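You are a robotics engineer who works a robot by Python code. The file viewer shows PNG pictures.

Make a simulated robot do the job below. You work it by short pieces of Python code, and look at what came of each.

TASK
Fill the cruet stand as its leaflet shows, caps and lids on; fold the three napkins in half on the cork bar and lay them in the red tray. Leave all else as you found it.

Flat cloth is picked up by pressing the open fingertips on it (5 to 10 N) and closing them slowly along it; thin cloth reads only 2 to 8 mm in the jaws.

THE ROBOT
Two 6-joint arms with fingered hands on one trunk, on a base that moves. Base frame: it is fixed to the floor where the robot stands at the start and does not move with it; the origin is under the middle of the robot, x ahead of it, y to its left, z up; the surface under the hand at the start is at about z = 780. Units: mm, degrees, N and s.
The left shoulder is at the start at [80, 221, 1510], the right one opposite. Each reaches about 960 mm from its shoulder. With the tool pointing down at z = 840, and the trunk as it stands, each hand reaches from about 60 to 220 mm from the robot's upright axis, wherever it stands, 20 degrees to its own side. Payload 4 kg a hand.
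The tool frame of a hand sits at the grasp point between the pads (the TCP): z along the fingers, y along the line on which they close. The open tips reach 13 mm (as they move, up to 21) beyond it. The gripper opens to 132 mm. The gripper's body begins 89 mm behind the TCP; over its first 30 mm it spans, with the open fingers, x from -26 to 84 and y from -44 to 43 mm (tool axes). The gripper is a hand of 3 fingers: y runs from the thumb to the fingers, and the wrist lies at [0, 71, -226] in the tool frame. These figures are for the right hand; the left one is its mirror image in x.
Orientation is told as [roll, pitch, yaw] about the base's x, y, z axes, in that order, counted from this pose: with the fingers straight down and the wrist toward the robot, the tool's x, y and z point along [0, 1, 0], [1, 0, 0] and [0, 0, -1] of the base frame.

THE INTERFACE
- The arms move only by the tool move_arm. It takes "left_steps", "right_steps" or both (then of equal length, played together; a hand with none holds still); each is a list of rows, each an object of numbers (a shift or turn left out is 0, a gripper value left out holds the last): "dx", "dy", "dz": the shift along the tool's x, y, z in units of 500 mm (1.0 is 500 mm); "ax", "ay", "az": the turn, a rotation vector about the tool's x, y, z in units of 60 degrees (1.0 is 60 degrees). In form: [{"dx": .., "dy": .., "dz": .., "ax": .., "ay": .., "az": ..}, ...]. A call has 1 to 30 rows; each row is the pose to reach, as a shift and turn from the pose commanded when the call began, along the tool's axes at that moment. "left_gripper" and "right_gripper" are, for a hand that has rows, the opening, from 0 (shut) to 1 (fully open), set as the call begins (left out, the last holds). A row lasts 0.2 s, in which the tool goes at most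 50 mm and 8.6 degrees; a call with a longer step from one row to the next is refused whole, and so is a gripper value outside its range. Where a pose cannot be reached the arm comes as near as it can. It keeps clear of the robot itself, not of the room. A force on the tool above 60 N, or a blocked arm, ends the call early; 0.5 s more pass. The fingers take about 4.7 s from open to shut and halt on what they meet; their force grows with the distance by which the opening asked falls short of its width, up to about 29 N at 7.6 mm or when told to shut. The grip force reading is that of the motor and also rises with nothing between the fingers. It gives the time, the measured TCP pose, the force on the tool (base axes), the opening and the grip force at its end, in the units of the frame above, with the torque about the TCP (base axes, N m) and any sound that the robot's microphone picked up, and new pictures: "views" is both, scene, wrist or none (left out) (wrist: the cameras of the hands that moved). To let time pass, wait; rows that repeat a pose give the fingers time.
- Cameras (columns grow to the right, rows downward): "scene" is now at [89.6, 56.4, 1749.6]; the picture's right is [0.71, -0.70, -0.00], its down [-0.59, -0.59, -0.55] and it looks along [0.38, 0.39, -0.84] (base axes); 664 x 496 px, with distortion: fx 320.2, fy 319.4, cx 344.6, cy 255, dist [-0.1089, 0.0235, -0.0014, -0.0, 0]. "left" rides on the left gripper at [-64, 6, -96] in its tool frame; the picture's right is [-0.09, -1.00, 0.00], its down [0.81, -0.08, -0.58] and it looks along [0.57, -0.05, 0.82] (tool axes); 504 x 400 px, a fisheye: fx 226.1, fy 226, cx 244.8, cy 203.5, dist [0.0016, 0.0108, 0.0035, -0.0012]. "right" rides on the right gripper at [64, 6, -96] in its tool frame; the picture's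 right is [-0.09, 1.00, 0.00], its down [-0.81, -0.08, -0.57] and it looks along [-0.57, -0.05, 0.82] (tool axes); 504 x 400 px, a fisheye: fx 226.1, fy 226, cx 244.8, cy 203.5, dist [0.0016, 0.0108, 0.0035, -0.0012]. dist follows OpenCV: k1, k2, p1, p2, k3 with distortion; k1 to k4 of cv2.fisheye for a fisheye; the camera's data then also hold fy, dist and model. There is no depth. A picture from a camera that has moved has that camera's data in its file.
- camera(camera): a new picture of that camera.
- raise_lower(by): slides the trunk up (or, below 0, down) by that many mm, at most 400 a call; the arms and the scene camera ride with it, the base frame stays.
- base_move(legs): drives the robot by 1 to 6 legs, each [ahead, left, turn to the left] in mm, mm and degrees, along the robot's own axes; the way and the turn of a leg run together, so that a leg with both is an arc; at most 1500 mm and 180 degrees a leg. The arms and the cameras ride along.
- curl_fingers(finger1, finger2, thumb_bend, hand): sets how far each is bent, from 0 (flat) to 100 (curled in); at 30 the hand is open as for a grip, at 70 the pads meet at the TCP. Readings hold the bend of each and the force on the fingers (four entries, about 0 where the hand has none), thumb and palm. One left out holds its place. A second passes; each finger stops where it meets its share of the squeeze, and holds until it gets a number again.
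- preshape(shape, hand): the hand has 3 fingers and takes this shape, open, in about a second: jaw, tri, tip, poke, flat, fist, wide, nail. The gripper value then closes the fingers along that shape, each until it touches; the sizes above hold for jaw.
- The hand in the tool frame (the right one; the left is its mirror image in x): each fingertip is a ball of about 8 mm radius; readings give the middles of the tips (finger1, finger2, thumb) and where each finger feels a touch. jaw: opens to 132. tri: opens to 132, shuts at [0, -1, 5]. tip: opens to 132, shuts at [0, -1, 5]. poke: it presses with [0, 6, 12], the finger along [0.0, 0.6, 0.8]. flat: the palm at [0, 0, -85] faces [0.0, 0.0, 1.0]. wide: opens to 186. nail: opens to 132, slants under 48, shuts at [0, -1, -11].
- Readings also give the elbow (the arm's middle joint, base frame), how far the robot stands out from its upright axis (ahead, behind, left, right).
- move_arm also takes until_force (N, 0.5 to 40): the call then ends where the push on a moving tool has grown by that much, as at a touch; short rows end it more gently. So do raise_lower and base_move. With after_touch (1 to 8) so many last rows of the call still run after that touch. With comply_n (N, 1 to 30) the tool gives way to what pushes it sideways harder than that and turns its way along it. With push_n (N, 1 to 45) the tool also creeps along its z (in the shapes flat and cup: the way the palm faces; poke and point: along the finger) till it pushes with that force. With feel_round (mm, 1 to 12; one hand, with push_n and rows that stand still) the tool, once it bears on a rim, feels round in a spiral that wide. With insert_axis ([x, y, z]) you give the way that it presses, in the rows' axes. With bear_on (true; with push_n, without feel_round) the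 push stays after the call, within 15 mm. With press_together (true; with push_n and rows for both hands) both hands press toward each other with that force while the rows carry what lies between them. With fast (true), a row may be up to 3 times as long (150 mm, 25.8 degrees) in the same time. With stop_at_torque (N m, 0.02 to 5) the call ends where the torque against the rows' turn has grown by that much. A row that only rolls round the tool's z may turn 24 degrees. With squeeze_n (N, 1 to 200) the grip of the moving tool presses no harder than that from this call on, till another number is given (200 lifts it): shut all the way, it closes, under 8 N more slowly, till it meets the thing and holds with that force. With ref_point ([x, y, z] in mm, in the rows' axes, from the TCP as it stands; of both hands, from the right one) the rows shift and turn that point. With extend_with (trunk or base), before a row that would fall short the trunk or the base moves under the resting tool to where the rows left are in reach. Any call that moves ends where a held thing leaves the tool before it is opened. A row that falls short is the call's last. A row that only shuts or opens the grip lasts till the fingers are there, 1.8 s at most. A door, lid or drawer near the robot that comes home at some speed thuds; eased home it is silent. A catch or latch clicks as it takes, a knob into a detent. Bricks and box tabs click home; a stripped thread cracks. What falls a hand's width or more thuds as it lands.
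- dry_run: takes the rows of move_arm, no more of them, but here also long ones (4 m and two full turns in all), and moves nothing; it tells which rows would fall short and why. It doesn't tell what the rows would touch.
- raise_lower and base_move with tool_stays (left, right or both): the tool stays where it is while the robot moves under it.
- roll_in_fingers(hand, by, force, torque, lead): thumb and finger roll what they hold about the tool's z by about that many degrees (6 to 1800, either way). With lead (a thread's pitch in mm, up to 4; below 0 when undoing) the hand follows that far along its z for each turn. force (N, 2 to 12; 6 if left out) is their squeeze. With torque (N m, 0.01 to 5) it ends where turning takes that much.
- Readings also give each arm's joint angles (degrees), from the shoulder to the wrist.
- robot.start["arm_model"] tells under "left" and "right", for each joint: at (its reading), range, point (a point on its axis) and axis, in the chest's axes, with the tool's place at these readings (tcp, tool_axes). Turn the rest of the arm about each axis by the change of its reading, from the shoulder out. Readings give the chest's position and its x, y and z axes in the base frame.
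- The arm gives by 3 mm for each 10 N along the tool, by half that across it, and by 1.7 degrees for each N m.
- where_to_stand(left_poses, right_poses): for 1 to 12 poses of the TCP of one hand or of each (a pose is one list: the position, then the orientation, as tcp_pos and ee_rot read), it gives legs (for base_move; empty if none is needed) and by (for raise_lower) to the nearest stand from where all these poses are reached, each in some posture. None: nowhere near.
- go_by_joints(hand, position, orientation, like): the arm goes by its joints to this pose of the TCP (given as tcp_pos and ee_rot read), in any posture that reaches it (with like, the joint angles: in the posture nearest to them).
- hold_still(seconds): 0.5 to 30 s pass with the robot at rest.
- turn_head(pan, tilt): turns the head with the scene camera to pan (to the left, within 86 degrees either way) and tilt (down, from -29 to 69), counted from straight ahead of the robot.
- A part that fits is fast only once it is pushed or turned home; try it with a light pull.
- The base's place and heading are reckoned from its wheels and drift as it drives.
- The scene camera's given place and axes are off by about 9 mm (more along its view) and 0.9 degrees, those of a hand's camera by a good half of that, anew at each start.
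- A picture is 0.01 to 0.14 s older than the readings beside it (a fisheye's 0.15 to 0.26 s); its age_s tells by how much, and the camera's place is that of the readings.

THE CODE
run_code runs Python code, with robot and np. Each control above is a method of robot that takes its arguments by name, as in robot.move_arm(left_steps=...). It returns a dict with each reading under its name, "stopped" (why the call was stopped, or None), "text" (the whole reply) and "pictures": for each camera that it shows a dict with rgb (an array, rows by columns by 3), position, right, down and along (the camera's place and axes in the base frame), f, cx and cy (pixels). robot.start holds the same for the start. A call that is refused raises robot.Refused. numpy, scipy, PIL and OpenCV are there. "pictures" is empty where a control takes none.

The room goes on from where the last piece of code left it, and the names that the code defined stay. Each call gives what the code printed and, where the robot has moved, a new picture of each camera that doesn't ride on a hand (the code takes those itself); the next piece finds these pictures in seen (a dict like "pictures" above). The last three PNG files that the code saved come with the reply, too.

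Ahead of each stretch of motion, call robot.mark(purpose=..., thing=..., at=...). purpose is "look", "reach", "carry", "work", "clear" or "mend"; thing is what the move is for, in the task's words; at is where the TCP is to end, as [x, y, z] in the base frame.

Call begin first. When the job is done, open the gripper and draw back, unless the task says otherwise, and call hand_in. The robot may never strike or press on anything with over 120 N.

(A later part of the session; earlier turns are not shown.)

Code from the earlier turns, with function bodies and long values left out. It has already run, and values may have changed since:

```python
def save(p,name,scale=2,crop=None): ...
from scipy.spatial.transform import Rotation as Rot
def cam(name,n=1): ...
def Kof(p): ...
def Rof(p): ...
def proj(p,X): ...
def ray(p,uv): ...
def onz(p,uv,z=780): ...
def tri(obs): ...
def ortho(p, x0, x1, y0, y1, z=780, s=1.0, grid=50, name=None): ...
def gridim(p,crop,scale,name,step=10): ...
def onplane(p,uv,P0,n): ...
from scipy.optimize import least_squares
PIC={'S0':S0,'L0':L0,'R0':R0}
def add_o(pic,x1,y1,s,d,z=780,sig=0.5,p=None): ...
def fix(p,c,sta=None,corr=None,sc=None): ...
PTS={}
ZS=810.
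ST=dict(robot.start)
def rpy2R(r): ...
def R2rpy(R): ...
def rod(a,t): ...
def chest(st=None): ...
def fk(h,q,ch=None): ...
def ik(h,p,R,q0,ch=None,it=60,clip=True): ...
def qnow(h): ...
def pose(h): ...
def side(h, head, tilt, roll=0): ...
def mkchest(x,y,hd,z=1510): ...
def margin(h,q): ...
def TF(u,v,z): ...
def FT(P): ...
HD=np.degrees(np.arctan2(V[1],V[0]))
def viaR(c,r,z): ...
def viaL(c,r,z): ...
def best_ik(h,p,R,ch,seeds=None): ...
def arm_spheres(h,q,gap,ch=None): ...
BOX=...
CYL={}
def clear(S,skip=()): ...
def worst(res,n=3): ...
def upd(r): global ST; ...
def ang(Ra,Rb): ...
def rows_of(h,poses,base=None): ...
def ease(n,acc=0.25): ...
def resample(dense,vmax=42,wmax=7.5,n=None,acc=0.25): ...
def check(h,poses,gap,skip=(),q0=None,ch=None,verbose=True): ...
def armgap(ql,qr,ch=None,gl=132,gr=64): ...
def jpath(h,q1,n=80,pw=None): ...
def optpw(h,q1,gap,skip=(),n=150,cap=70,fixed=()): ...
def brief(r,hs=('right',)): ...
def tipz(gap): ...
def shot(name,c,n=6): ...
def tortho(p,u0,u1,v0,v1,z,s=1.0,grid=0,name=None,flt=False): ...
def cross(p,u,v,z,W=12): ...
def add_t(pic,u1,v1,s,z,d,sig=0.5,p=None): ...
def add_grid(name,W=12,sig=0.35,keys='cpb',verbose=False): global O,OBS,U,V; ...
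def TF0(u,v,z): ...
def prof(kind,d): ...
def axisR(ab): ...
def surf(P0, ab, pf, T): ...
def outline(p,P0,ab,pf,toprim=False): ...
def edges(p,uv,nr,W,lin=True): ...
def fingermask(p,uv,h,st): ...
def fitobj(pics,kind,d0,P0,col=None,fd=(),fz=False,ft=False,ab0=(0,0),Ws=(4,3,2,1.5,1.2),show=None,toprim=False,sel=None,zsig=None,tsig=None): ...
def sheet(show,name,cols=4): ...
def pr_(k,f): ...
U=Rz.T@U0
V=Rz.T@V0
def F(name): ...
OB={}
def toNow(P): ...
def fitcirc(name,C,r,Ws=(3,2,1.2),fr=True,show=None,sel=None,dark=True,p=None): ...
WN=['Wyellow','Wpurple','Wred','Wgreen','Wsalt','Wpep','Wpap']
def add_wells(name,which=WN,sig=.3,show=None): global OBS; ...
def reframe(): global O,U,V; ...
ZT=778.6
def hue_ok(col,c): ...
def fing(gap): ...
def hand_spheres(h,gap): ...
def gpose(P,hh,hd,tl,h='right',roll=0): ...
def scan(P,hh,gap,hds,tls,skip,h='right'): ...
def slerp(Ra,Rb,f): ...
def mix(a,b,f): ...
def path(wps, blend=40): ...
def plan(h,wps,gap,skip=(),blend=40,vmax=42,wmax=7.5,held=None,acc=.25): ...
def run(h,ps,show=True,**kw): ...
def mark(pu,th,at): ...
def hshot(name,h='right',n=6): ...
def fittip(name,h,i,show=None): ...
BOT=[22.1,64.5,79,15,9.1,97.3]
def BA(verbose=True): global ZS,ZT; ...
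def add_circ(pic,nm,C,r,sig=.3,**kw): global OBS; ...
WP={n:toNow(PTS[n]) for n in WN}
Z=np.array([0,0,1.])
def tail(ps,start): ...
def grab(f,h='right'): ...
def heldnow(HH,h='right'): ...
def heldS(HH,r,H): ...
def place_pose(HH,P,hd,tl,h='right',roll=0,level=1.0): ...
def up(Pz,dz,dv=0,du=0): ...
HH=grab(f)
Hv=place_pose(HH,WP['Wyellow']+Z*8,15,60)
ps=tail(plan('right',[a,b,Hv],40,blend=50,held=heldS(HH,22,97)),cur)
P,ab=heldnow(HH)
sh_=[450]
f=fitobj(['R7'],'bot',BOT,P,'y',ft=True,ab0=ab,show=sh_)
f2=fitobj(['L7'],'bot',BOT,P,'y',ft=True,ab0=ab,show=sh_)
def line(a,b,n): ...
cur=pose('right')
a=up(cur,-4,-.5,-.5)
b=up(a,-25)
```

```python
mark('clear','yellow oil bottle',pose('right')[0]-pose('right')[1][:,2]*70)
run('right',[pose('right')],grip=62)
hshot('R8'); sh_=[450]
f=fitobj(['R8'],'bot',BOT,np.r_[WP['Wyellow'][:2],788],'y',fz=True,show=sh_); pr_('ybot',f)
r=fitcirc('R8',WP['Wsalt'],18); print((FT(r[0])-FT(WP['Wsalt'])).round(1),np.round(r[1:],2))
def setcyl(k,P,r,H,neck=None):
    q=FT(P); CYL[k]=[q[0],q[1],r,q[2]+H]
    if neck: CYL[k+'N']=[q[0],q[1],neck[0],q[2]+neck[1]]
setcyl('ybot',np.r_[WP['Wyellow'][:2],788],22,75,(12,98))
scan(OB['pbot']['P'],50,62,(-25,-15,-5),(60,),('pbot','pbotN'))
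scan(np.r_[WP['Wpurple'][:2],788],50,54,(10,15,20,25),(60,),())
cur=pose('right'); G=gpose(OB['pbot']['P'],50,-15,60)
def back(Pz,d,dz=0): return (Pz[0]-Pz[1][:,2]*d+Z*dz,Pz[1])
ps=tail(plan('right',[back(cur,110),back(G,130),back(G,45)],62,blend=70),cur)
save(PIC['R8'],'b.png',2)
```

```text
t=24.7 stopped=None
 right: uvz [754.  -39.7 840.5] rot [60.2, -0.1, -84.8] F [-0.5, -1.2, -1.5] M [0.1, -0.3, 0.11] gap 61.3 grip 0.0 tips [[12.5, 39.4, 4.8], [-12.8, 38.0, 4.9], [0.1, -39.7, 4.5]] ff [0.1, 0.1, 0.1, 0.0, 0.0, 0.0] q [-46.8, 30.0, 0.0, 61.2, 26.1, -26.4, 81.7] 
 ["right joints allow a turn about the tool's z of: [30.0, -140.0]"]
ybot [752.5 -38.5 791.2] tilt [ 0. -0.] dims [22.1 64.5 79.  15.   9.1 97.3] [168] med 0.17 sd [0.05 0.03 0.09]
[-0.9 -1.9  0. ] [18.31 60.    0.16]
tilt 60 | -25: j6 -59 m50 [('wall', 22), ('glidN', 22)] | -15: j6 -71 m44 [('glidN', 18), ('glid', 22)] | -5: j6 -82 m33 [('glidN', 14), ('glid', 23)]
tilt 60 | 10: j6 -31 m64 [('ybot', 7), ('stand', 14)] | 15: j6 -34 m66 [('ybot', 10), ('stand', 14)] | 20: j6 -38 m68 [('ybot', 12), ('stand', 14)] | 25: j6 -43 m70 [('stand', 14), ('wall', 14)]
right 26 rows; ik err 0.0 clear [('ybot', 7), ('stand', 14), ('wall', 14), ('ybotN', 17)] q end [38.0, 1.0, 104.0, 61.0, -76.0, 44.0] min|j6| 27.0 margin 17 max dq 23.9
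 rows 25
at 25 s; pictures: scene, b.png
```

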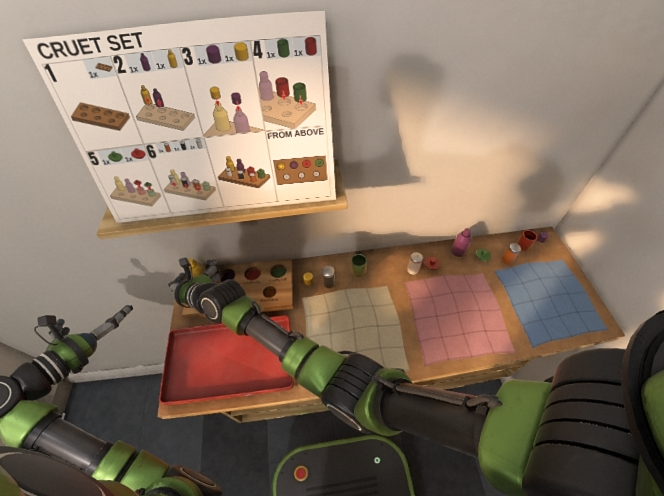

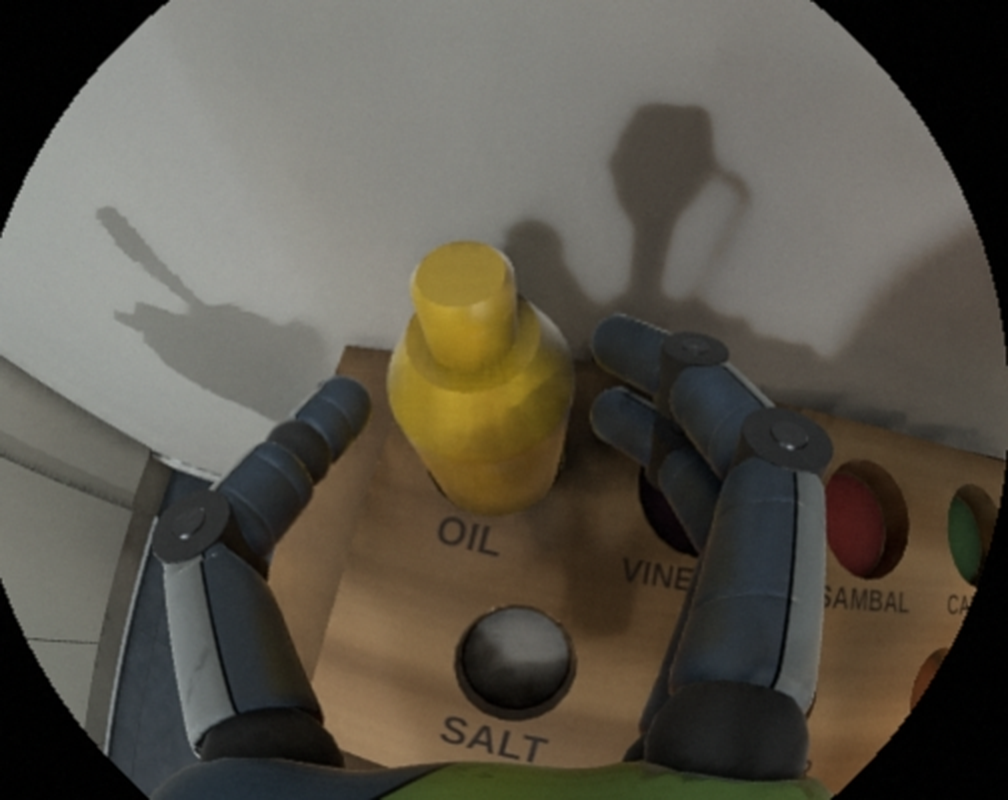

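```python
ps=tail(plan('right',[back(cur,110),back(G,130),G],62,blend=70,skip=('pbot','pbotN'),vmax=45),cur)
mark('reach','purple vinegar bottle',G[0]); run('right',ps)
hshot('R9'); hshot('L9','left'); sh_=[450]
f=fitobj(['R9'],'bot',BOT,OB['pbot']['P'],'p',show=sh_); pr_('pbot',f); t,R=pose('right'); print('in tool',((f['P']+Z*50-t)@R).round(1))
f2=fitobj(['L9'],'bot',BOT,np.r_[WP['Wyellow'][:2],789],'y',fz=True,show=sh_); pr_('ybot',f2)
sheet(sh_,'a.png',2); save(PIC['R9'],'b.png',2)
```

```text
right 26 rows; ik err 0.0 clear [('ybot', 7), ('stand', 14), ('wall', 14), ('ybotN', 17)] q end [36.0, 6.0, 94.0, 62.0, -72.0, 40.0] min|j6| 27.0 margin 17 max dq 23.9
 rows 25
t=30.5 stopped=None
 right: uvz [ -3.2 -44.8 832.4] rot [60.0, -0.1, -114.5] F [-0.5, -2.2, -1.1] M [0.09, -0.24, 0.28] gap 61.5 grip 0.1 tips [[12.5, 39.4, 4.8], [-12.8, 38.0, 4.9], [0.1, -39.7, 4.5]] ff [0.1, 0.0, 0.0, 0.1, 0.0, 0.0] q [35.4, 6.4, 0.0, 93.8, 61.9, -71.4, 40.3] 
 ["right joints allow a turn about the tool's z of: [90.0, -240.0]"]
pbot [ -2.1 -43.4 778.6] tilt [ 0. -0.] dims [22.1 64.5 79.  15.   9.1 97.3] [74] med 0.28 sd [0.07 0.04]
in tool [-2.8 -1.4  2.8]
ybot [753.5 -36.2 792.2] tilt [ 0. -0.] dims [22.1 64.5 79.  15.   9.1 97.3] [101] med 0.19 sd [0.65 0.78 0.56]
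at 30 s; pictures: scene, a.png, b.png
```

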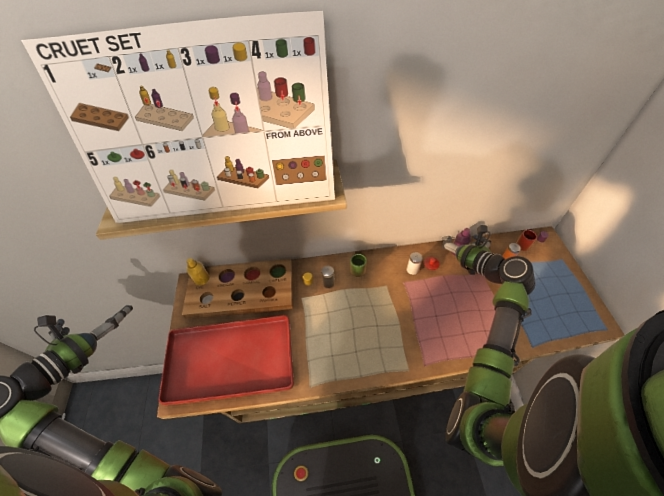

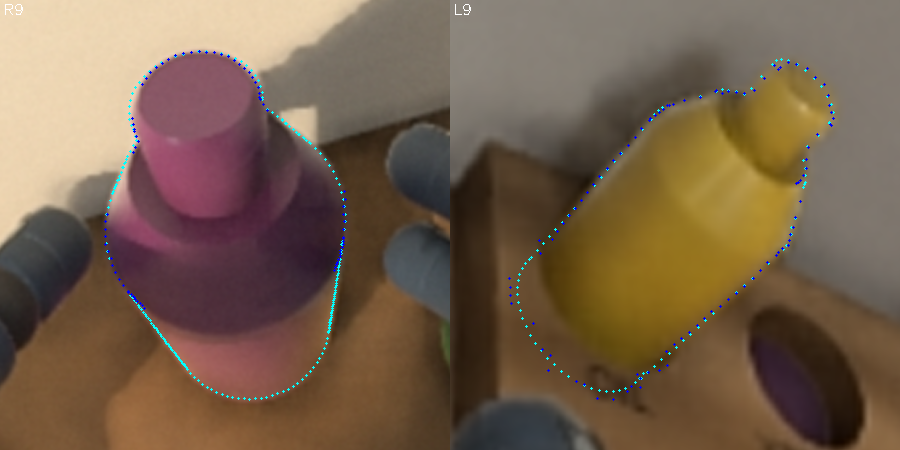

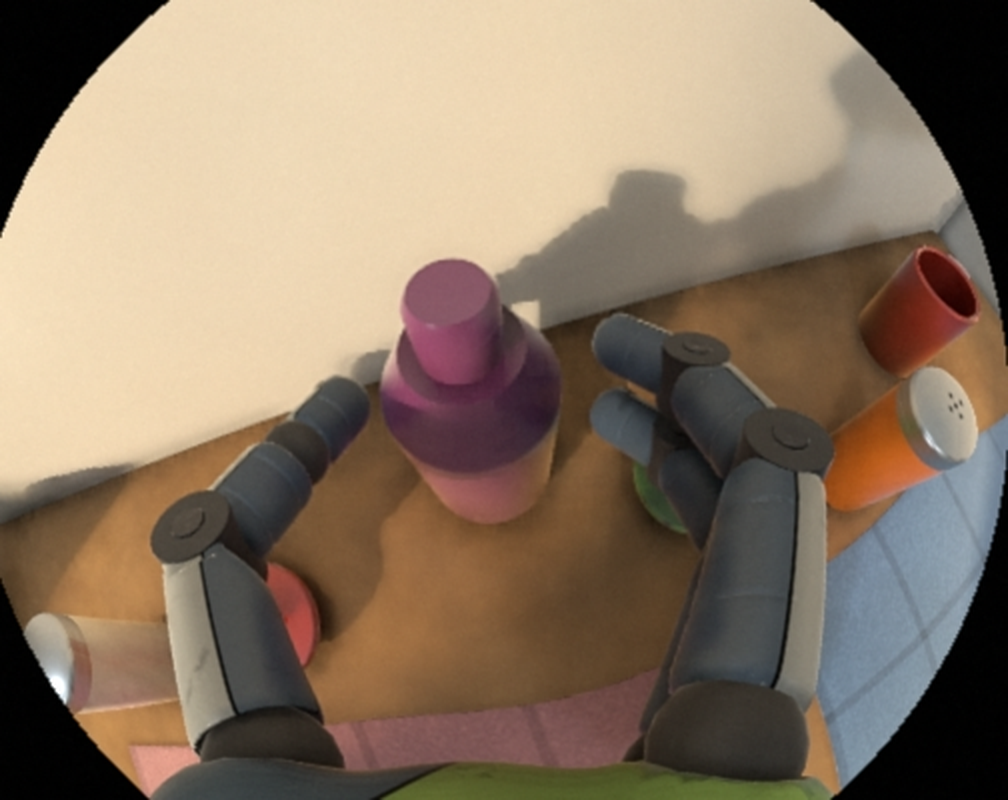

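```python
# track the commanded pose, so long moves do not inherit the noise of one reading
CMD={'right':G,'left':pose('left')}; HIST={'right':[],'left':[]}
def learn(h,w=1.0):
    HIST[h].append([CMD[h][0].copy(),CMD[h][1].copy(),*pose(h),w]); H=HIST[h][-10:]; c=CMD[h][0]
    def res(x):
        E=Rot.from_rotvec(x[3:]).as_matrix()
        return np.concatenate([np.r_[(E@(a-c)+c+x[:3]-m)/.8,Rot.from_matrix(E@A@M.T).as_rotvec()/np.radians(.15)]*w for a,A,m,M,w in H])
    x=least_squares(res,np.zeros(6)).x; E=Rot.from_rotvec(x[3:]).as_matrix()
    for e in HIST[h]: e[0]=E@(e[0]-c)+c+x[:3]; e[1]=E@e[1]
    CMD[h]=(c+x[:3],E@CMD[h][1])
HIST['right'].append([cur[0].copy(),cur[1].copy(),cur[0].copy(),cur[1].copy(),1.]); learn('right'); learn('left')
print(FT(CMD['right'][0]),R2rpy(CMD['right'][1]).round(2))
def after(h,ps,r,loose):
    if r['stopped'] or loose:
        # orientation and the sideways place are kept from the rows when they were a straight push; the rest comes from the reading
        old=CMD[h]; m=pose(h); R=ps[-1][1] if ang(ps[-1][1],m[1])<.6 else m[1]
        d=ps[-1][0]-(ps[-2][0] if len(ps)>1 else old[0]); p=m[0].copy()
        if not loose and np.linalg.norm(d)>1e-3:
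            d/=np.linalg.norm(d); q=ps[-1][0]+d*((m[0]-ps[-1][0])@d)
            if np.linalg.norm(q-m[0])<2.5: p=q
        CMD[h]=(p,R); HIST[h]=[]; 
        # remember the orientation with weight, as two far-apart pseudo readings
        HIST[h]=[[p.copy(),R.copy(),p.copy(),R.copy(),1.5]]
    else:
        moved=np.linalg.norm(ps[-1][0]-CMD[h][0]); CMD[h]=ps[-1]
        if moved>15: learn(h)
def run(h,ps,show=True,**kw):
    if 'grip' in kw: kw[h+'_gripper']=float(np.clip(kw.pop('grip')/132,0,1))
    assert len(ps)<=30
    r=upd(robot.move_arm(**{h+'_steps':rows_of(h,ps,CMD[h])},**kw)); after(h,ps,r,any(k in kw for k in('push_n','comply_n')))
    if show: brief(r,(h,)); print(' cmd',FT(CMD[h][0]),R2rpy(CMD[h][1]).round(1))
    return r
def plan(h,wps,gap,skip=(),blend=40,vmax=45,wmax=7.5,held=None,acc=.25):
    d=path([CMD[h]]+list(wps),blend); ps=resample(d,vmax,wmax,acc=acc); check(h,d[::2]+d[-1:],gap,skip)
    if held is not None:
        W={}
        for p,R in d:
            for k,v in clear(np.c_[held[:,:3]@R.T+p,held[:,3]],tuple(skip)+('table','stand')).items(): W[k]=min(W.get(k,1e9),v)
        print(' held clear',worst(W,4))
    ps=tail(ps,CMD[h]); print(' rows',len(ps)); return ps
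run('right',[CMD['right']],grip=0,squeeze_n=14)
hshot('R10'); sh_=[600]
f=fitobj(['R10'],'bot',BOT,f['P'],None,ft=True,show=sh_,tsig=.01); pr_('pbot',f); HH=grab(f); print(HH)
sheet(sh_,'a.png',1)
```

```text
[ -2.8 -45.2 832.3] [ 6.001e+01 -8.000e-02 -1.145e+02]
t=32.5 stopped=None
 right: uvz [ -3.1 -44.7 832.4] rot [60.0, -0.1, -114.5] F [-0.1, -2.1, -1.2] M [0.1, -0.24, 0.26] gap 38.2 grip 13.8 tips [[12.4, 23.8, 5.5], [-12.7, 26.6, 4.5], [0.0, -27.4, 3.2]] ff [6.0, 6.4, 0.0, 0.1, 12.3, 0.0] q [35.4, 6.5, 0.0, 93.8, 61.9, -71.4, 40.3] 
 ["right joints allow a turn about the tool's z of: [90.0, -240.0]"]
 cmd [ -2.8 -45.2 832.3] [ 6.000e+01 -1.000e-01 -1.145e+02]
pbot [ -1.7 -45.4 778.6] tilt [ 0.3 -0.3] dims [22.1 64.5 79.  15.   9.1 97.3] [159] med 0.33 sd [0.12 0.07 0.   0.  ]
{'P': array([-47.07446391,  -1.22214878,  26.06053454]), 'a': array([ 0.86420864,  0.00777664, -0.5030735 ])}
at 33 s; pictures: scene, a.png
```

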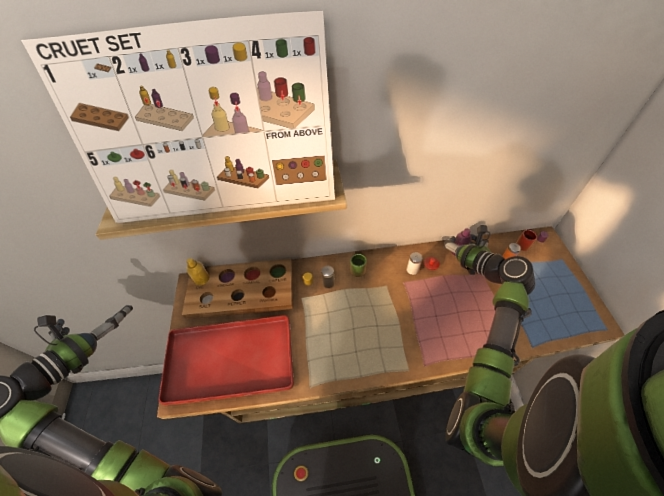

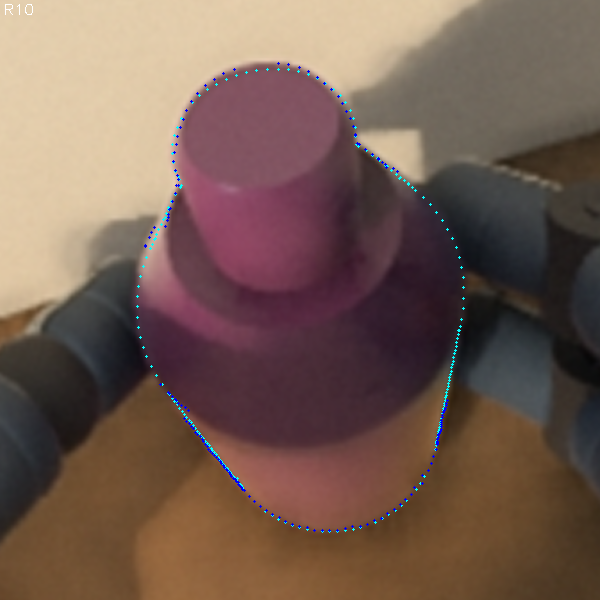

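```python
for k in('pbot','pbotN'): CYL.pop(k)
def wells_off(pic,names,show=None):
    out=[]
    for n in names:
        r=fitcirc(pic,WP[n],23 if n in WN[:4] else 18,show=show)
        if r and r[3]<.25 and r[2]>=25: print('  ',pic,n,(FT(r[0])-FT(WP[n])).round(1),np.round(r[1:],2)); out.append((r[0]-WP[n],1/(30+np.linalg.norm(F(pic)['position'][:2]-r[0][:2]))**2*r[2]))
    w=np.array([o[1] for o in out]); return (np.array([o[0] for o in out])*w[:,None]).sum(0)/w.sum()
Hv=place_pose(HH,WP['Wpurple']+Z*8,18,60); cur=CMD['right']
ps=plan('right',[up(cur,88,-25),up(Hv,55,-15),Hv],40,blend=50,held=heldS(HH,22,97))
mark('carry','purple vinegar bottle',Hv[0]-Z*24); run('right',ps)
hshot('R11'); hshot('L11','left')
P,ab=heldnow(HH); print('expected',FT(P),np.degrees(ab).round(1))
sh_=[450]
f=fitobj(['R11'],'bot',BOT,P,None,ft=True,ab0=ab,show=sh_,tsig=.01); pr_('R',f)
o=wells_off('R11',['Wpurple','Wgreen','Wsalt','Wpep','Wpap'],sh_); print('well',FT(WP['Wpurple']+o))
sheet(sh_,'a.png',3); save(PIC['R11'],'b.png',2)
```

```text
right 26 rows; ik err 0.0 clear [('ybot', 13), ('wall', 14), ('ybotN', 22), ('glidN', 23)] q end [-40.0, 21.0, 80.0, 33.0, -40.0, 75.0] min|j6| 40.0 margin 27 max dq 18.3
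 held clear [('salt', 19), ('wall', 20), ('pep', 25), ('gjar', 27)]
 rows 24
t=37.6 stopped=None
 right: uvz [680.8 -39.1 867.2] rot [59.8, -0.3, -81.7] F [-0.1, -1.2, -3.1] M [0.1, -0.26, 0.14] gap 37.2 grip 14.2 tips [[12.4, 23.8, 5.5], [-12.7, 26.6, 4.5], [-0.3, -28.4, 4.7]] ff [6.1, 6.8, 0.0, 0.0, 12.6, 0.0] q [-39.9, 21.0, 0.0, 80.0, 32.7, -40.2, 75.1] 
 ["right joints allow a turn about the tool's z of: [40.0, -300.0]"]
 cmd [680.8 -38.8 867.3] [ 59.8  -0.4 -81.7]
expected [681.3 -40.5 813.4] [0.1 0. ]
R [681.7 -39.1 813.4] tilt [ 0.2 -0.8] dims [22.1 64.5 79.  15.   9.1 97.3] [138] med 0.31 sd [0.09 0.07 0.   0.  ]
   R11 Wpurple [-1.  -2.8  0. ] [22.21 39.    0.19]
   R11 Wsalt [-0.8 -1.4  0. ] [18.25 40.    0.11]
   R11 Wpep [-0.7 -1.9  0. ] [18.1 59.   0.1]
well [680.5 -42.  805.4]
at 38 s; pictures: scene, a.png, b.png
```

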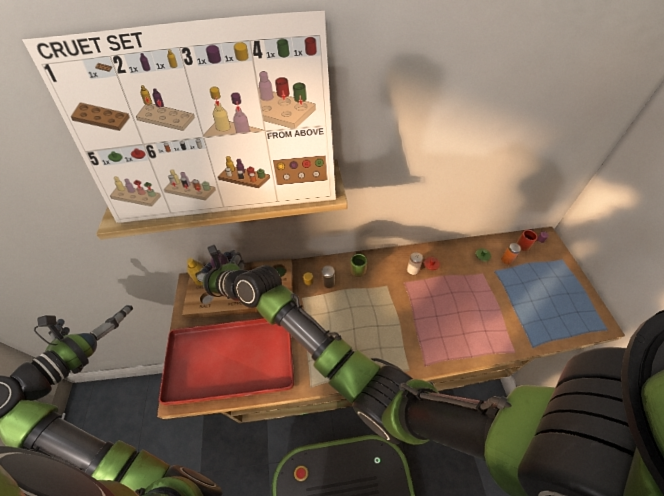

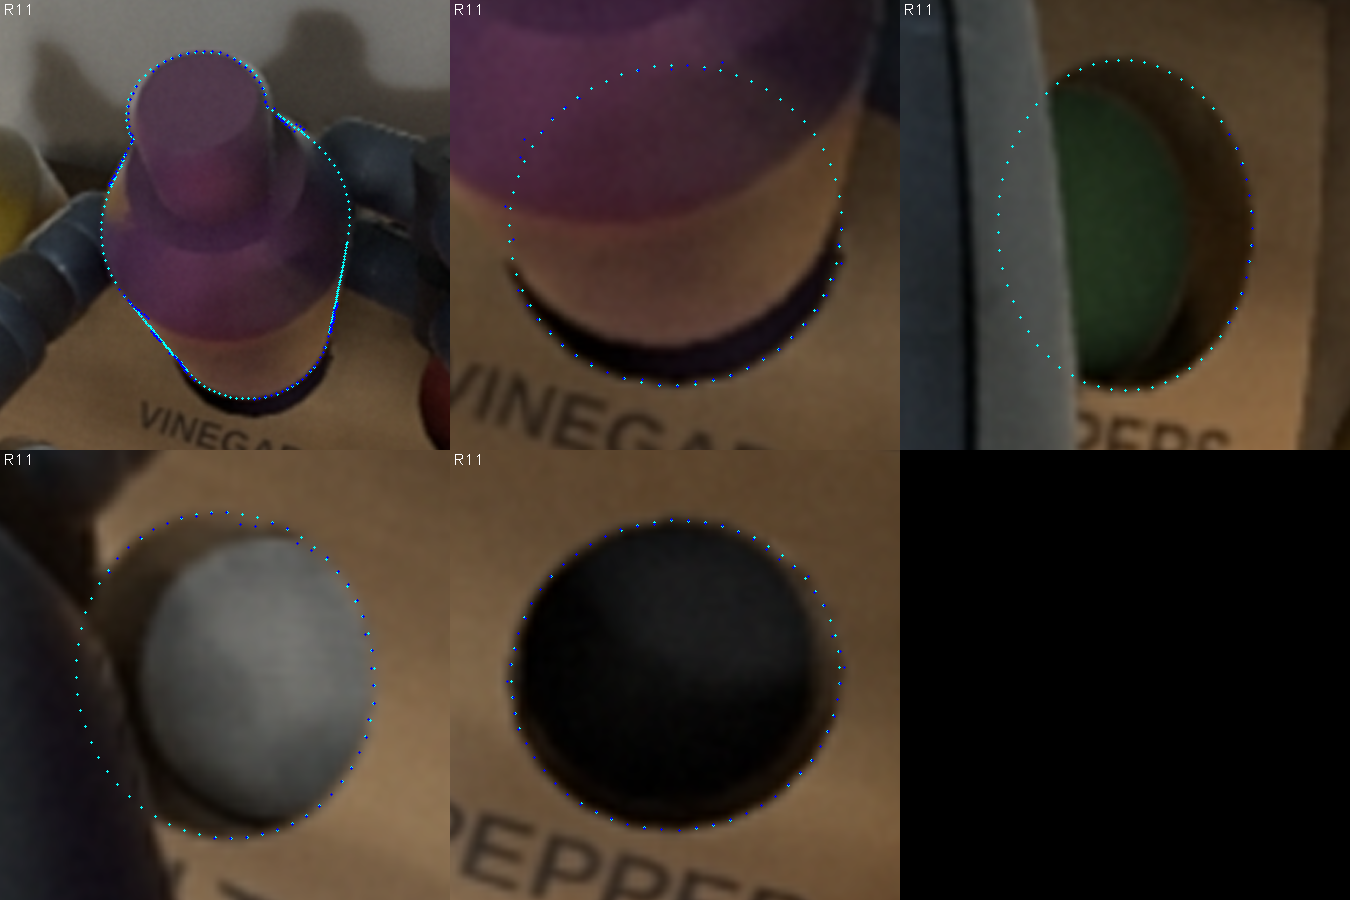

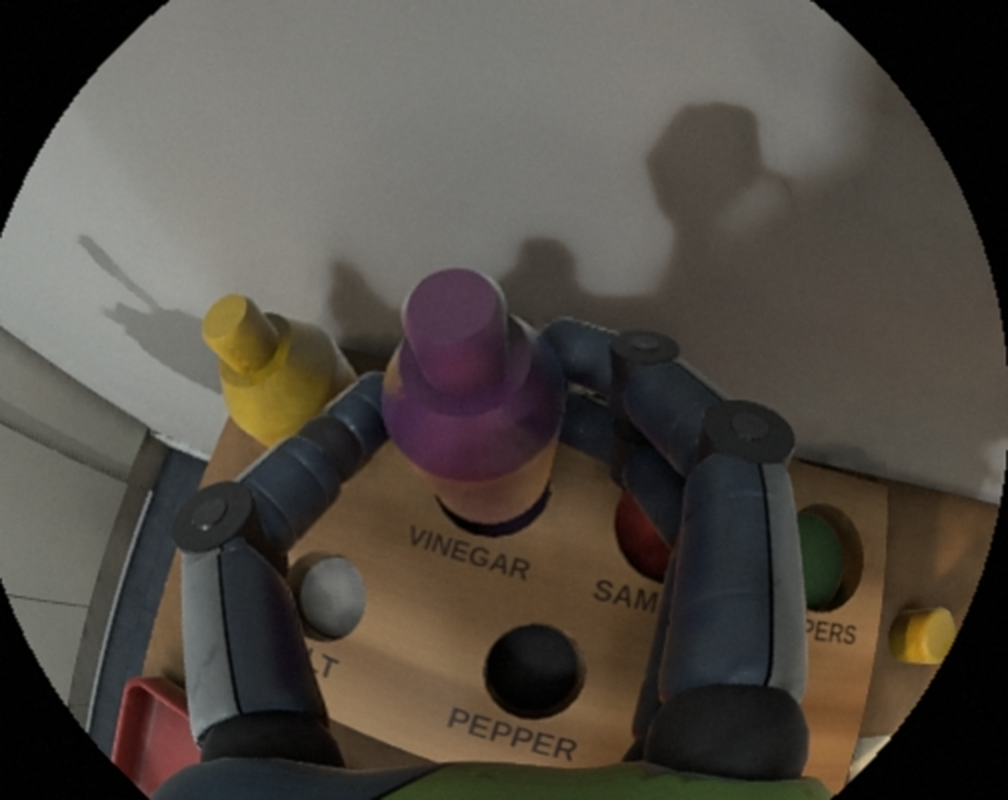

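```python
cur=CMD['right']; a=up(cur,-2.5,-2.6,-1.1); a2=up(a,-2.5); b=up(a2,-22)
r=run('right',[a,a2]+line(a2,b,6),until_force=5); print(FT(heldnow(HH)[0]))
```

```text
t=40.2 stopped=stopped in row 8 (right hand): the force on the tool changed by as much as was asked; the commanded pose now lies on the row's line, as far along as the tool got
 right: uvz [680.2 -41.5 843.3] rot [59.7, -0.2, -81.8] F [-0.1, -1.3, -0.5] M [0.12, -0.28, 0.14] gap 37.2 grip 13.5 tips [[12.4, 23.8, 5.5], [-12.7, 26.6, 4.5], [-0.3, -28.4, 4.7]] ff [6.5, 7.0, 0.0, 0.0, 12.9, 0.0] q [-40.1, 20.5, 0.0, 76.8, 35.2, -37.0, 72.0] 
 ["right joints allow a turn about the tool's z of: [40.0, -310.0]", "stopped in row 8 (right hand): the force on the tool changed by as much as was asked; the commanded pose now lies on the row's line, as far along as the tool got"]
 cmd [679.7 -41.4 843.3] [ 59.8  -0.4 -81.7]
[680.8 -43.  789.5]
at 40 s; pictures: scene
```

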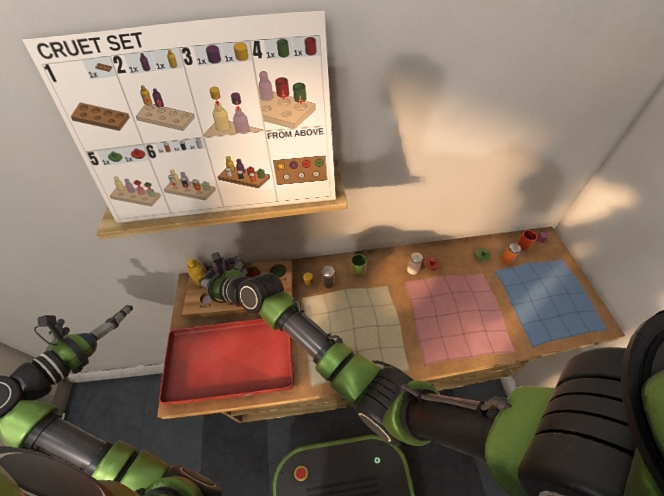

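```python
mark('clear','purple vinegar bottle',back(CMD['right'],70)[0])
run('right',[CMD['right']],grip=58)
ZF=789.
setcyl('pbot',np.r_[WP['Wpurple'][:2],ZF],22,75,(12,98))
hshot('R12'); sh_=[450]
f=fitobj(['R12'],'bot',BOT,np.r_[WP['Wpurple'][:2],ZF],'p',fz=True,show=sh_); pr_('pbot',f)
f=fitobj(['R11','S6','S3','S1','L6'],'cap',[12.8,25],OB['ycap']['P'],'y',fd=(0,1),show=sh_); pr_('ycap',f); OB['ycap']=f
sheet(sh_,'a.png',3)
BOX['stand']=[501.5,793,-160,0,779,805.5]; CYL['pep'][:2]=[400.5,-93.8]; CYL['salt'][:2]=[155,-88.8]
scan(f['P'],16,40,(-70,-60,-50,-40,-30),(40,50),('ycap','table'))
scan(np.r_[WP['Wyellow'][:2],ZF+100],16,30,(-20,-10,0,10),(35,40,45,50),('ybot','ybotN'))
scan(np.r_[WP['Wpurple'][:2],ZF+100],16,30,(-20,-10,0,10),(35,40,45,50),('pbot','pbotN'))
scan(OB['pcap']['P'],16,40,(-60,-50,-40,-30),(40,50),('pcap','table'))
```

```text
t=41.4 stopped=None
 right: uvz [680.1 -41.8 842.9] rot [59.7, -0.2, -81.7] F [-0.4, -1.5, -1.5] M [0.16, -0.27, 0.14] gap 57.3 grip 0.1 tips [[11.7, 37.3, 6.5], [-12.7, 37.1, 5.5], [-0.2, -39.1, 4.8]] ff [0.0, 0.0, 0.1, 0.1, 0.0, 0.0] q [-40.1, 20.4, 0.0, 76.8, 35.2, -37.0, 71.9] 
 ["right joints allow a turn about the tool's z of: [40.0, -310.0]"]
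 cmd [679.7 -41.4 843.3] [ 59.8  -0.4 -81.7]
pbot [680.6 -42.8 791.4] tilt [ 0. -0.] dims [22.1 64.5 79.  15.   9.1 97.3] [57] med 0.15 sd [0.12 0.05 0.14]
ycap [456.  -77.6 778.6] tilt [ 0. -0.] dims [12.6 26.2] [46, 28, 22, 26, 26] med 0.18 sd [0.13 0.19 0.11 0.26]
tilt 40 | -70: no | -60: no | -50: j6 -59 m2 [('stand', 1), ('pep', 5)] | -40: j6 -54 m15 [('stand', -2), ('pep', 1)] | -30: j6 -51 m30 [('pep', -5), ('stand', -4)]
tilt 50 | -70: no | -60: no | -50: no | -40: j6 -50 m9 [('stand', -3), ('pep', 3)] | -30: j6 -44 m24 [('stand', -5), ('pep', -3)]
tilt 35 | -20: j6 -50 m20 [('shelf', -7), ('leaf', 9)] | -10: j6 -51 m35 [('shelf', -12), ('leaf', 4)] | 0: j6 -54 m50 [('shelf', -19), ('leaf', -2)] | 10: j6 -57 m58 [('shelf', -23), ('leaf', -8)]
tilt 40 | -20: j6 -48 m18 [('shelf', 10), ('wall', 23)] | -10: j6 -48 m35 [('shelf', 6), ('leaf', 23)] | 0: j6 -50 m51 [('shelf', 0), ('leaf', 17)] | 10: j6 -54 m61 [('shelf', -7), ('leaf', 10)]
tilt 45 | -20: j6 -45 m16 [('wall', 23), ('shelf', 28)] | -10: j6 -45 m33 [('shelf', 25), ('wall', 26)] | 0: j6 -46 m51 [('shelf', 19), ('wall', 22)] | 10: j6 -50 m61 [('shelf', 12), ('wall', 18)]
tilt 50 | -20: j6 -43 m13 [('wall', 23), ('pbotN', 34)] | -10: j6 -42 m32 [('wall', 27), ('pbotN', 29)] | 0: j6 -42 m51 [('wall', 23), ('pbotN', 23)] | 10: j6 -45 m60 [('wall', 19), ('pbotN', 19)]
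tilt 35 | -20: j6 -58 m27 [('shelf', -3), ('leaf', 13)] | -10: j6 -59 m41 [('shelf', -8), ('leaf', 9)] | 0: j6 -62 m53 [('shelf', -16), ('leaf', 2)] | 10: j6 -66 m49 [('shelf', -22), ('leaf', -5)]
tilt 40 | -20: j6 -56 m27 [('shelf', 15), ('wall', 26)] | -10: j6 -56 m41 [('shelf', 11), ('leaf', 28)] | 0: j6 -58 m55 [('shelf', 4), ('leaf', 21)] | 10: j6 -61 m54 [('shelf', -4), ('leaf', 13)]
tilt 45 | -20: j6 -53 m26 [('wall', 26), ('ybotN', 28)] | -10: j6 -52 m41 [('ybotN', 28), ('shelf', 29)] | 0: j6 -53 m56 [('shelf', 23), ('wall', 25)] | 10: j6 -57 m58 [('shelf', 15), ('wall', 22)]
tilt 50 | -20: j6 -50 m24 [('wall', 26), ('ybotN', 27)] | -10: j6 -48 m40 [('ybotN', 27), ('wall', 30)] | 0: j6 -49 m57 [('wall', 26), ('ybotN', 30)] | 10: j6 -52 m63 [('wall', 22), ('ybotN', 33)]
tilt 40 | -60: j6 -49 m49 [('wall', 2), ('rjar', 8)] | -50: j6 -57 m45 [('rjar', 3), ('wall', 10)] | -40: j6 -64 m37 [('rjar', -3), ('wall', 16)] | -30: j6 -69 m21 [('rjar', -11), ('wall', 22)]
tilt 50 | -60: j6 -41 m53 [('rjar', -2), ('wall', 5)] | -50: j6 -50 m50 [('rjar', -6), ('wall', 11)] | -40: j6 -60 m44 [('rjar', -9), ('wall', 17)] | -30: j6 -68 m32 [('rjar', -11), ('wall', 22)]
at 41 s; pictures: scene, a.png
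```

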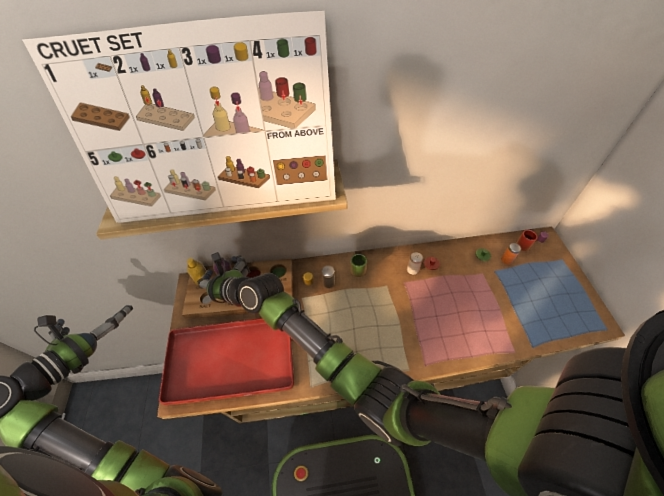

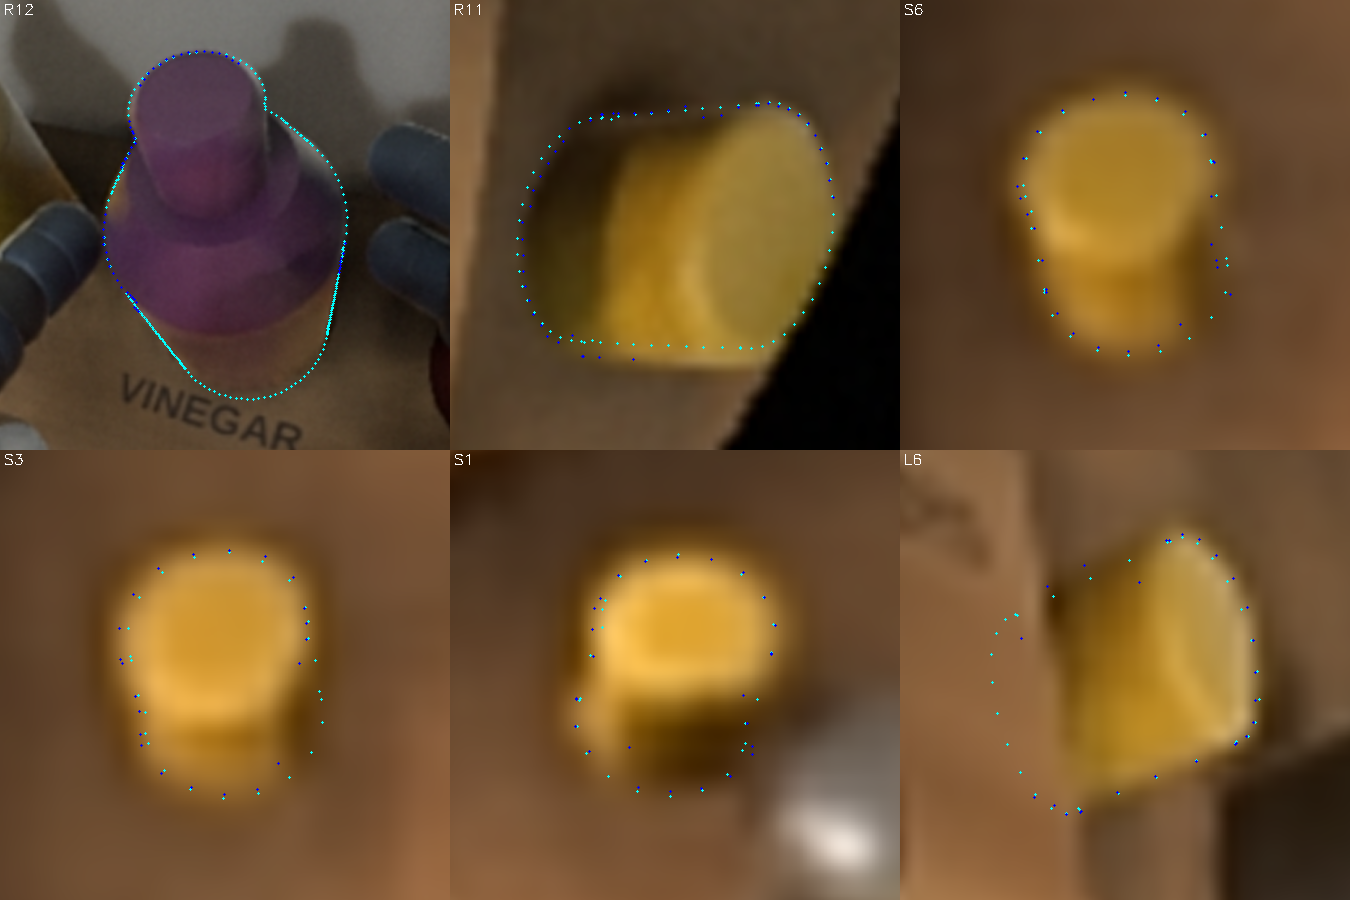

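```python
def scan(P,hh,gap,hds,tls,skip,h='right',roll=0):
    for tl in tls:
        s=f'{h} tilt {tl}'
        for hd in hds:
            p,R=gpose(P,hh,hd,tl,h,roll); q,e=ik(h,p,R,(0,20,70,50,-45,50))
            s+=f' | {hd}: '+(f"{q[3:].round().astype(int).tolist()} m{margin(h,q):.0f} {worst(clear(arm_spheres(h,q,gap)+np.r_[p-fk(h,q)[0],0],skip),2)}" if e<1 else 'no')
        print(s)
P=OB['ycap']['P']
scan(P,17,38,(40,55,65,75,90),(35,42,50),('ycap','table'))
scan(P,17,38,(-80,-70,-60,-50,-40),(35,42,50),('ycap','table'),'left')
scan(np.r_[WP['Wyellow'][:2],ZF+100],16,30,(0,10,20,30),(35,40,45),('ybot','ybotN'),'left')
```

```text
right tilt 35 | 40: [51, -95, 57] m20 [('pep', -11), ('stand', 12)] | 55: [53, -106, 45] m9 [('pep', -3), ('stand', 21)] | 65: [52, -113, 36] m2 [('pep', 2), ('stand', 26)] | 75: no | 90: no
right tilt 42 | 40: [54, -90, 50] m25 [('pep', -11), ('stand', 12)] | 55: [56, -103, 39] m12 [('pep', -7), ('stand', 22)] | 65: [56, -110, 30] m5 [('pep', -3), ('stand', 26)] | 75: no | 90: no
right tilt 50 | 40: [59, -85, 42] m30 [('pep', -11), ('stand', 13)] | 55: [61, -100, 31] m15 [('pep', -9), ('stand', 22)] | 65: [60, -108, 23] m7 [('pep', -2), ('stand', 26)] | 75: [58, -115, 15] m0 [('pep', 0), ('wall', 15)] | 90: no
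left tilt 35 | -80: no | -70: no | -60: [52, -111, 39] m4 [('stand', -4), ('pep', 18)] | -50: [53, -104, 48] m11 [('stand', -4), ('pep', 13)] | -40: [51, -97, 56] m18 [('stand', -7), ('pep', 8)]
left tilt 42 | -80: no | -70: no | -60: [56, -109, 34] m6 [('stand', -7), ('pep', 18)] | -50: [56, -101, 41] m14 [('stand', -7), ('pep', 13)] | -40: [55, -92, 49] m23 [('stand', -7), ('pep', 9)]
left tilt 50 | -80: no | -70: [59, -114, 18] m1 [('stand', -5), ('pbotN', 8)] | -60: [61, -106, 26] m9 [('stand', -9), ('pep', 18)] | -50: [61, -97, 34] m18 [('stand', -9), ('pep', 13)] | -40: [60, -88, 41] m27 [('stand', -9), ('pep', 10)]
left tilt 35 | 0: [50, -100, 76] m15 [('shelf', -6), ('leaf', 9)] | 10: [44, -93, 84] m22 [('shelf', 3), ('leaf', 18)] | 20: [37, -86, 93] m29 [('shelf', 5), ('wall', 21)] | 30: [28, -81, 102] m34 [('shelf', 4), ('wall', 19)]
left tilt 40 | 0: [51, -96, 72] m19 [('shelf', 11), ('wall', 22)] | 10: [45, -89, 80] m26 [('shelf', 20), ('wall', 26)] | 20: [37, -82, 89] m33 [('shelf', 22), ('wall', 23)] | 30: [27, -76, 99] m33 [('wall', 19), ('shelf', 20)]
left tilt 45 | 0: [53, -92, 67] m23 [('wall', 22), ('pbotN', 28)] | 10: [46, -84, 75] m31 [('wall', 26), ('pbotN', 27)] | 20: [37, -76, 85] m33 [('wall', 23), ('pbotN', 27)] | 30: [26, -70, 96] m32 [('wall', 19), ('pbotN', 29)]
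at 41 s; pictures: none, as the robot has not moved
```

```python
cur=CMD['right']; G=gpose(OB['ycap']['P'],17,-45,45); Pre=back(G,105)
ps=plan('right',[back(cur,100),Pre],58,blend=60)
q=check('right',ps[-1:],132)
mark('reach','yellow cap',G[0]); run('right',ps)
r=upd(robot.preshape(shape='tip',hand='right')); brief(r); print(r['right_bend'],r['right_shape'])
hshot('R13'); save(PIC['R13'],'b.png',2)
```

```text
right 16 rows; ik err 0.0 clear [('pbot', 6), ('ybot', 9), ('wall', 14), ('pbotN', 16)] q end [-49.0, 14.0, 98.0, -39.0, -70.0, 166.0] min|j6| 37.0 margin 6 max dq 13.3
 rows 14
right 1 rows; ik err 0.0 clear [('stand', 56), ('tray', 66), ('wall', 72), ('table', 74)] q end [-49.0, 14.0, 98.0, -39.0, -70.0, 166.0] min|j6| 70.0 margin 6 max dq 0
t=44.4 stopped=None
 right: uvz [ 511.2 -132.7  873.4] rot [45.0, 0.0, -144.5] F [0.2, -0.6, -0.2] M [0.02, -0.03, -0.02] gap 57.5 grip 0.0 tips [[11.7, 37.3, 6.5], [-12.7, 37.1, 5.5], [-0.2, -39.1, 4.8]] ff [0.0, 0.1, 0.0, 0.1, 0.0, 0.0] q [-49.3, 14.4, 0.0, 98.3, -38.6, -69.5, 166.0] 
 ["right joints allow a turn about the tool's z of: [0.0, -90.0]"]
 cmd [ 510.9 -132.6  873.4] [  45.    -0.  -144.6]
t=45.3 stopped=None
 right: uvz [ 510.8 -132.9  873.3] rot [45.0, -0.1, -144.5] F [0.3, -0.6, -0.3] M [0.01, -0.02, -0.02] gap 129.9 grip 0.0 tips [[11.8, 72.5, 4.9], [-11.9, 71.9, 5.0], [-0.7, -74.2, 4.3]] ff [0.1, 0.1, 0.0, 0.0, 0.0, 0.0] q [-49.3, 14.4, 0.0, 98.4, -38.5, -69.6, 165.9] 
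 []
[31.0, 31.0, 30.0] tip
at 45 s; pictures: scene, b.png
```

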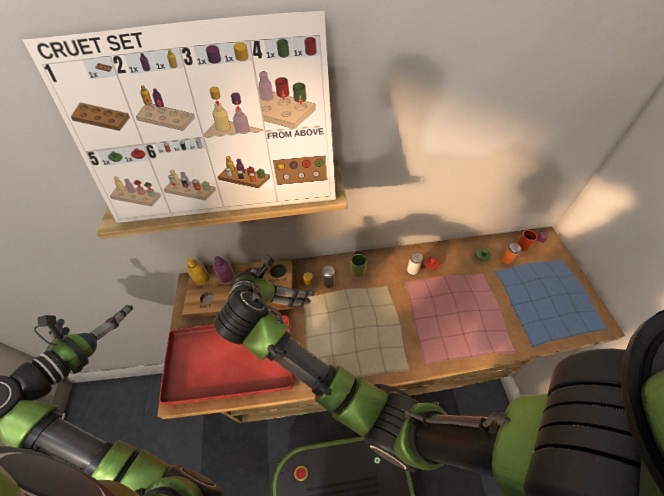

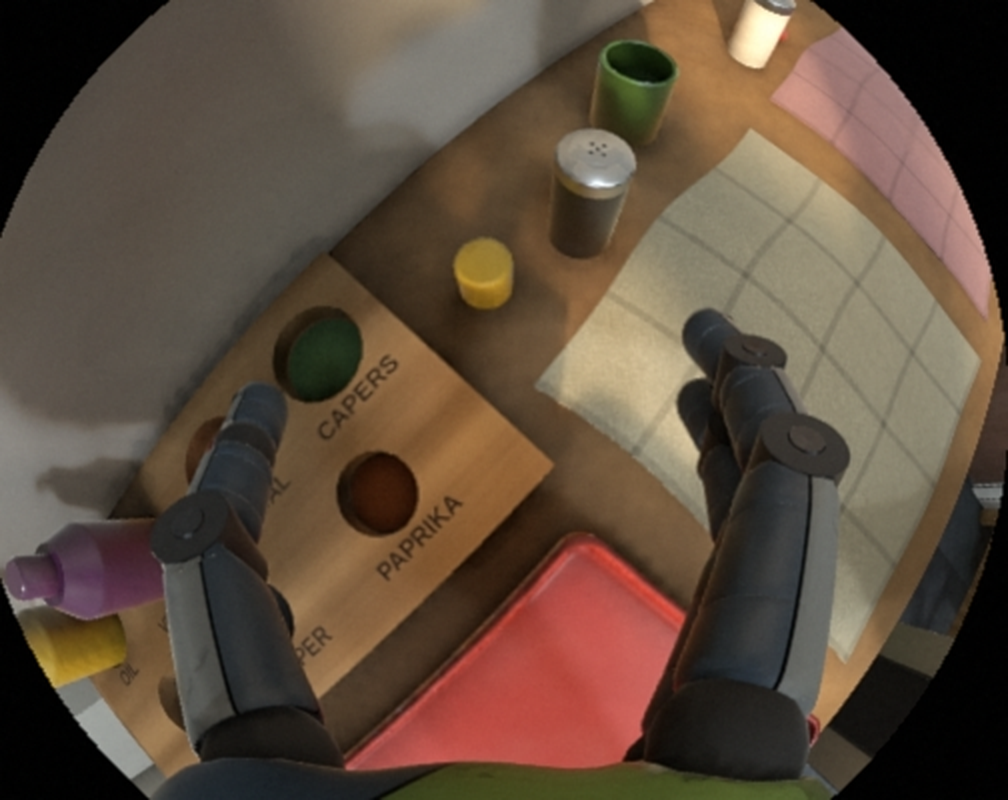

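```python
sh_=[450]
f=fitobj(['R13'],'cap',[12.7,26],OB['ycap']['P'],'y',fd=(0,1),show=sh_); pr_('ycap',f); OB['ycap']=f
f2=fitobj(['R13'],'shk',[17,57,17,64],OB['pep']['P'],None,fd=(3,),show=sh_); pr_('pep',f2)
o=wells_off('R13',['Wgreen','Wpap'],sh_)
print(FT(onz(F('R13'),np.array([[329,253],[554,466]])/2-.25,ZS)))
sheet(sh_,'a.png',4)
G=gpose(OB['ycap']['P'],17,-45,45); M=back(G,55); cur=CMD['right']
ps=resample(path([cur,M]),n=14); check('right',ps,132)
run('right',ps,grip=42); print(ST['right_bend'])
hshot('R14'); save(PIC['R14'],'b.png',2)
```

```text
ycap [454.7 -78.4 778.6] tilt [ 0. -0.] dims [13.6 23. ] [85] med 0.13 sd [0.1  0.12 0.08 0.44]
pep [398.  -95.6 778.6] tilt [ 0. -0.] dims [17.  57.  17.  62.3] [136] med 0.28 sd [0.06 0.14 0.17]
   R13 Wgreen [-0.7 -2.1  0. ] [23.09 60.    0.13]
   R13 Wpap [-0.7 -2.   0. ] [18.15 60.    0.1 ]
[[ 497.1  -15.4  805.4]
 [ 505.  -161.4  805.4]]
right 14 rows; ik err 0.0 clear [('stand', 21), ('pep', 38), ('table', 39), ('wall', 48)] q end [-45.0, 13.0, 94.0, -37.0, -63.0, 166.0] min|j6| 63.0 margin 6 max dq 0.6
t=48.5 stopped=None
 right: uvz [ 484.6 -108.5  838. ] rot [45.0, -0.1, -144.5] F [0.2, -1.1, -0.1] M [0.09, 0.0, 0.06] gap 41.2 grip 0.1 tips [[11.5, 28.8, 4.8], [-11.2, 29.1, 5.0], [-0.3, -30.0, 4.5]] ff [0.0, 0.0, 0.0, 0.0, 0.1, 0.0] q [-44.8, 12.7, 0.0, 94.6, -37.0, -62.7, 165.9] 
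 ["right joints allow a turn about the tool's z of: [0.0, -100.0]"]
 cmd [ 484.6 -108.4  838.1] [  45.    -0.  -144.6]
[57.0, 57.0, 57.0]
at 48 s; pictures: scene, a.png, b.png
```

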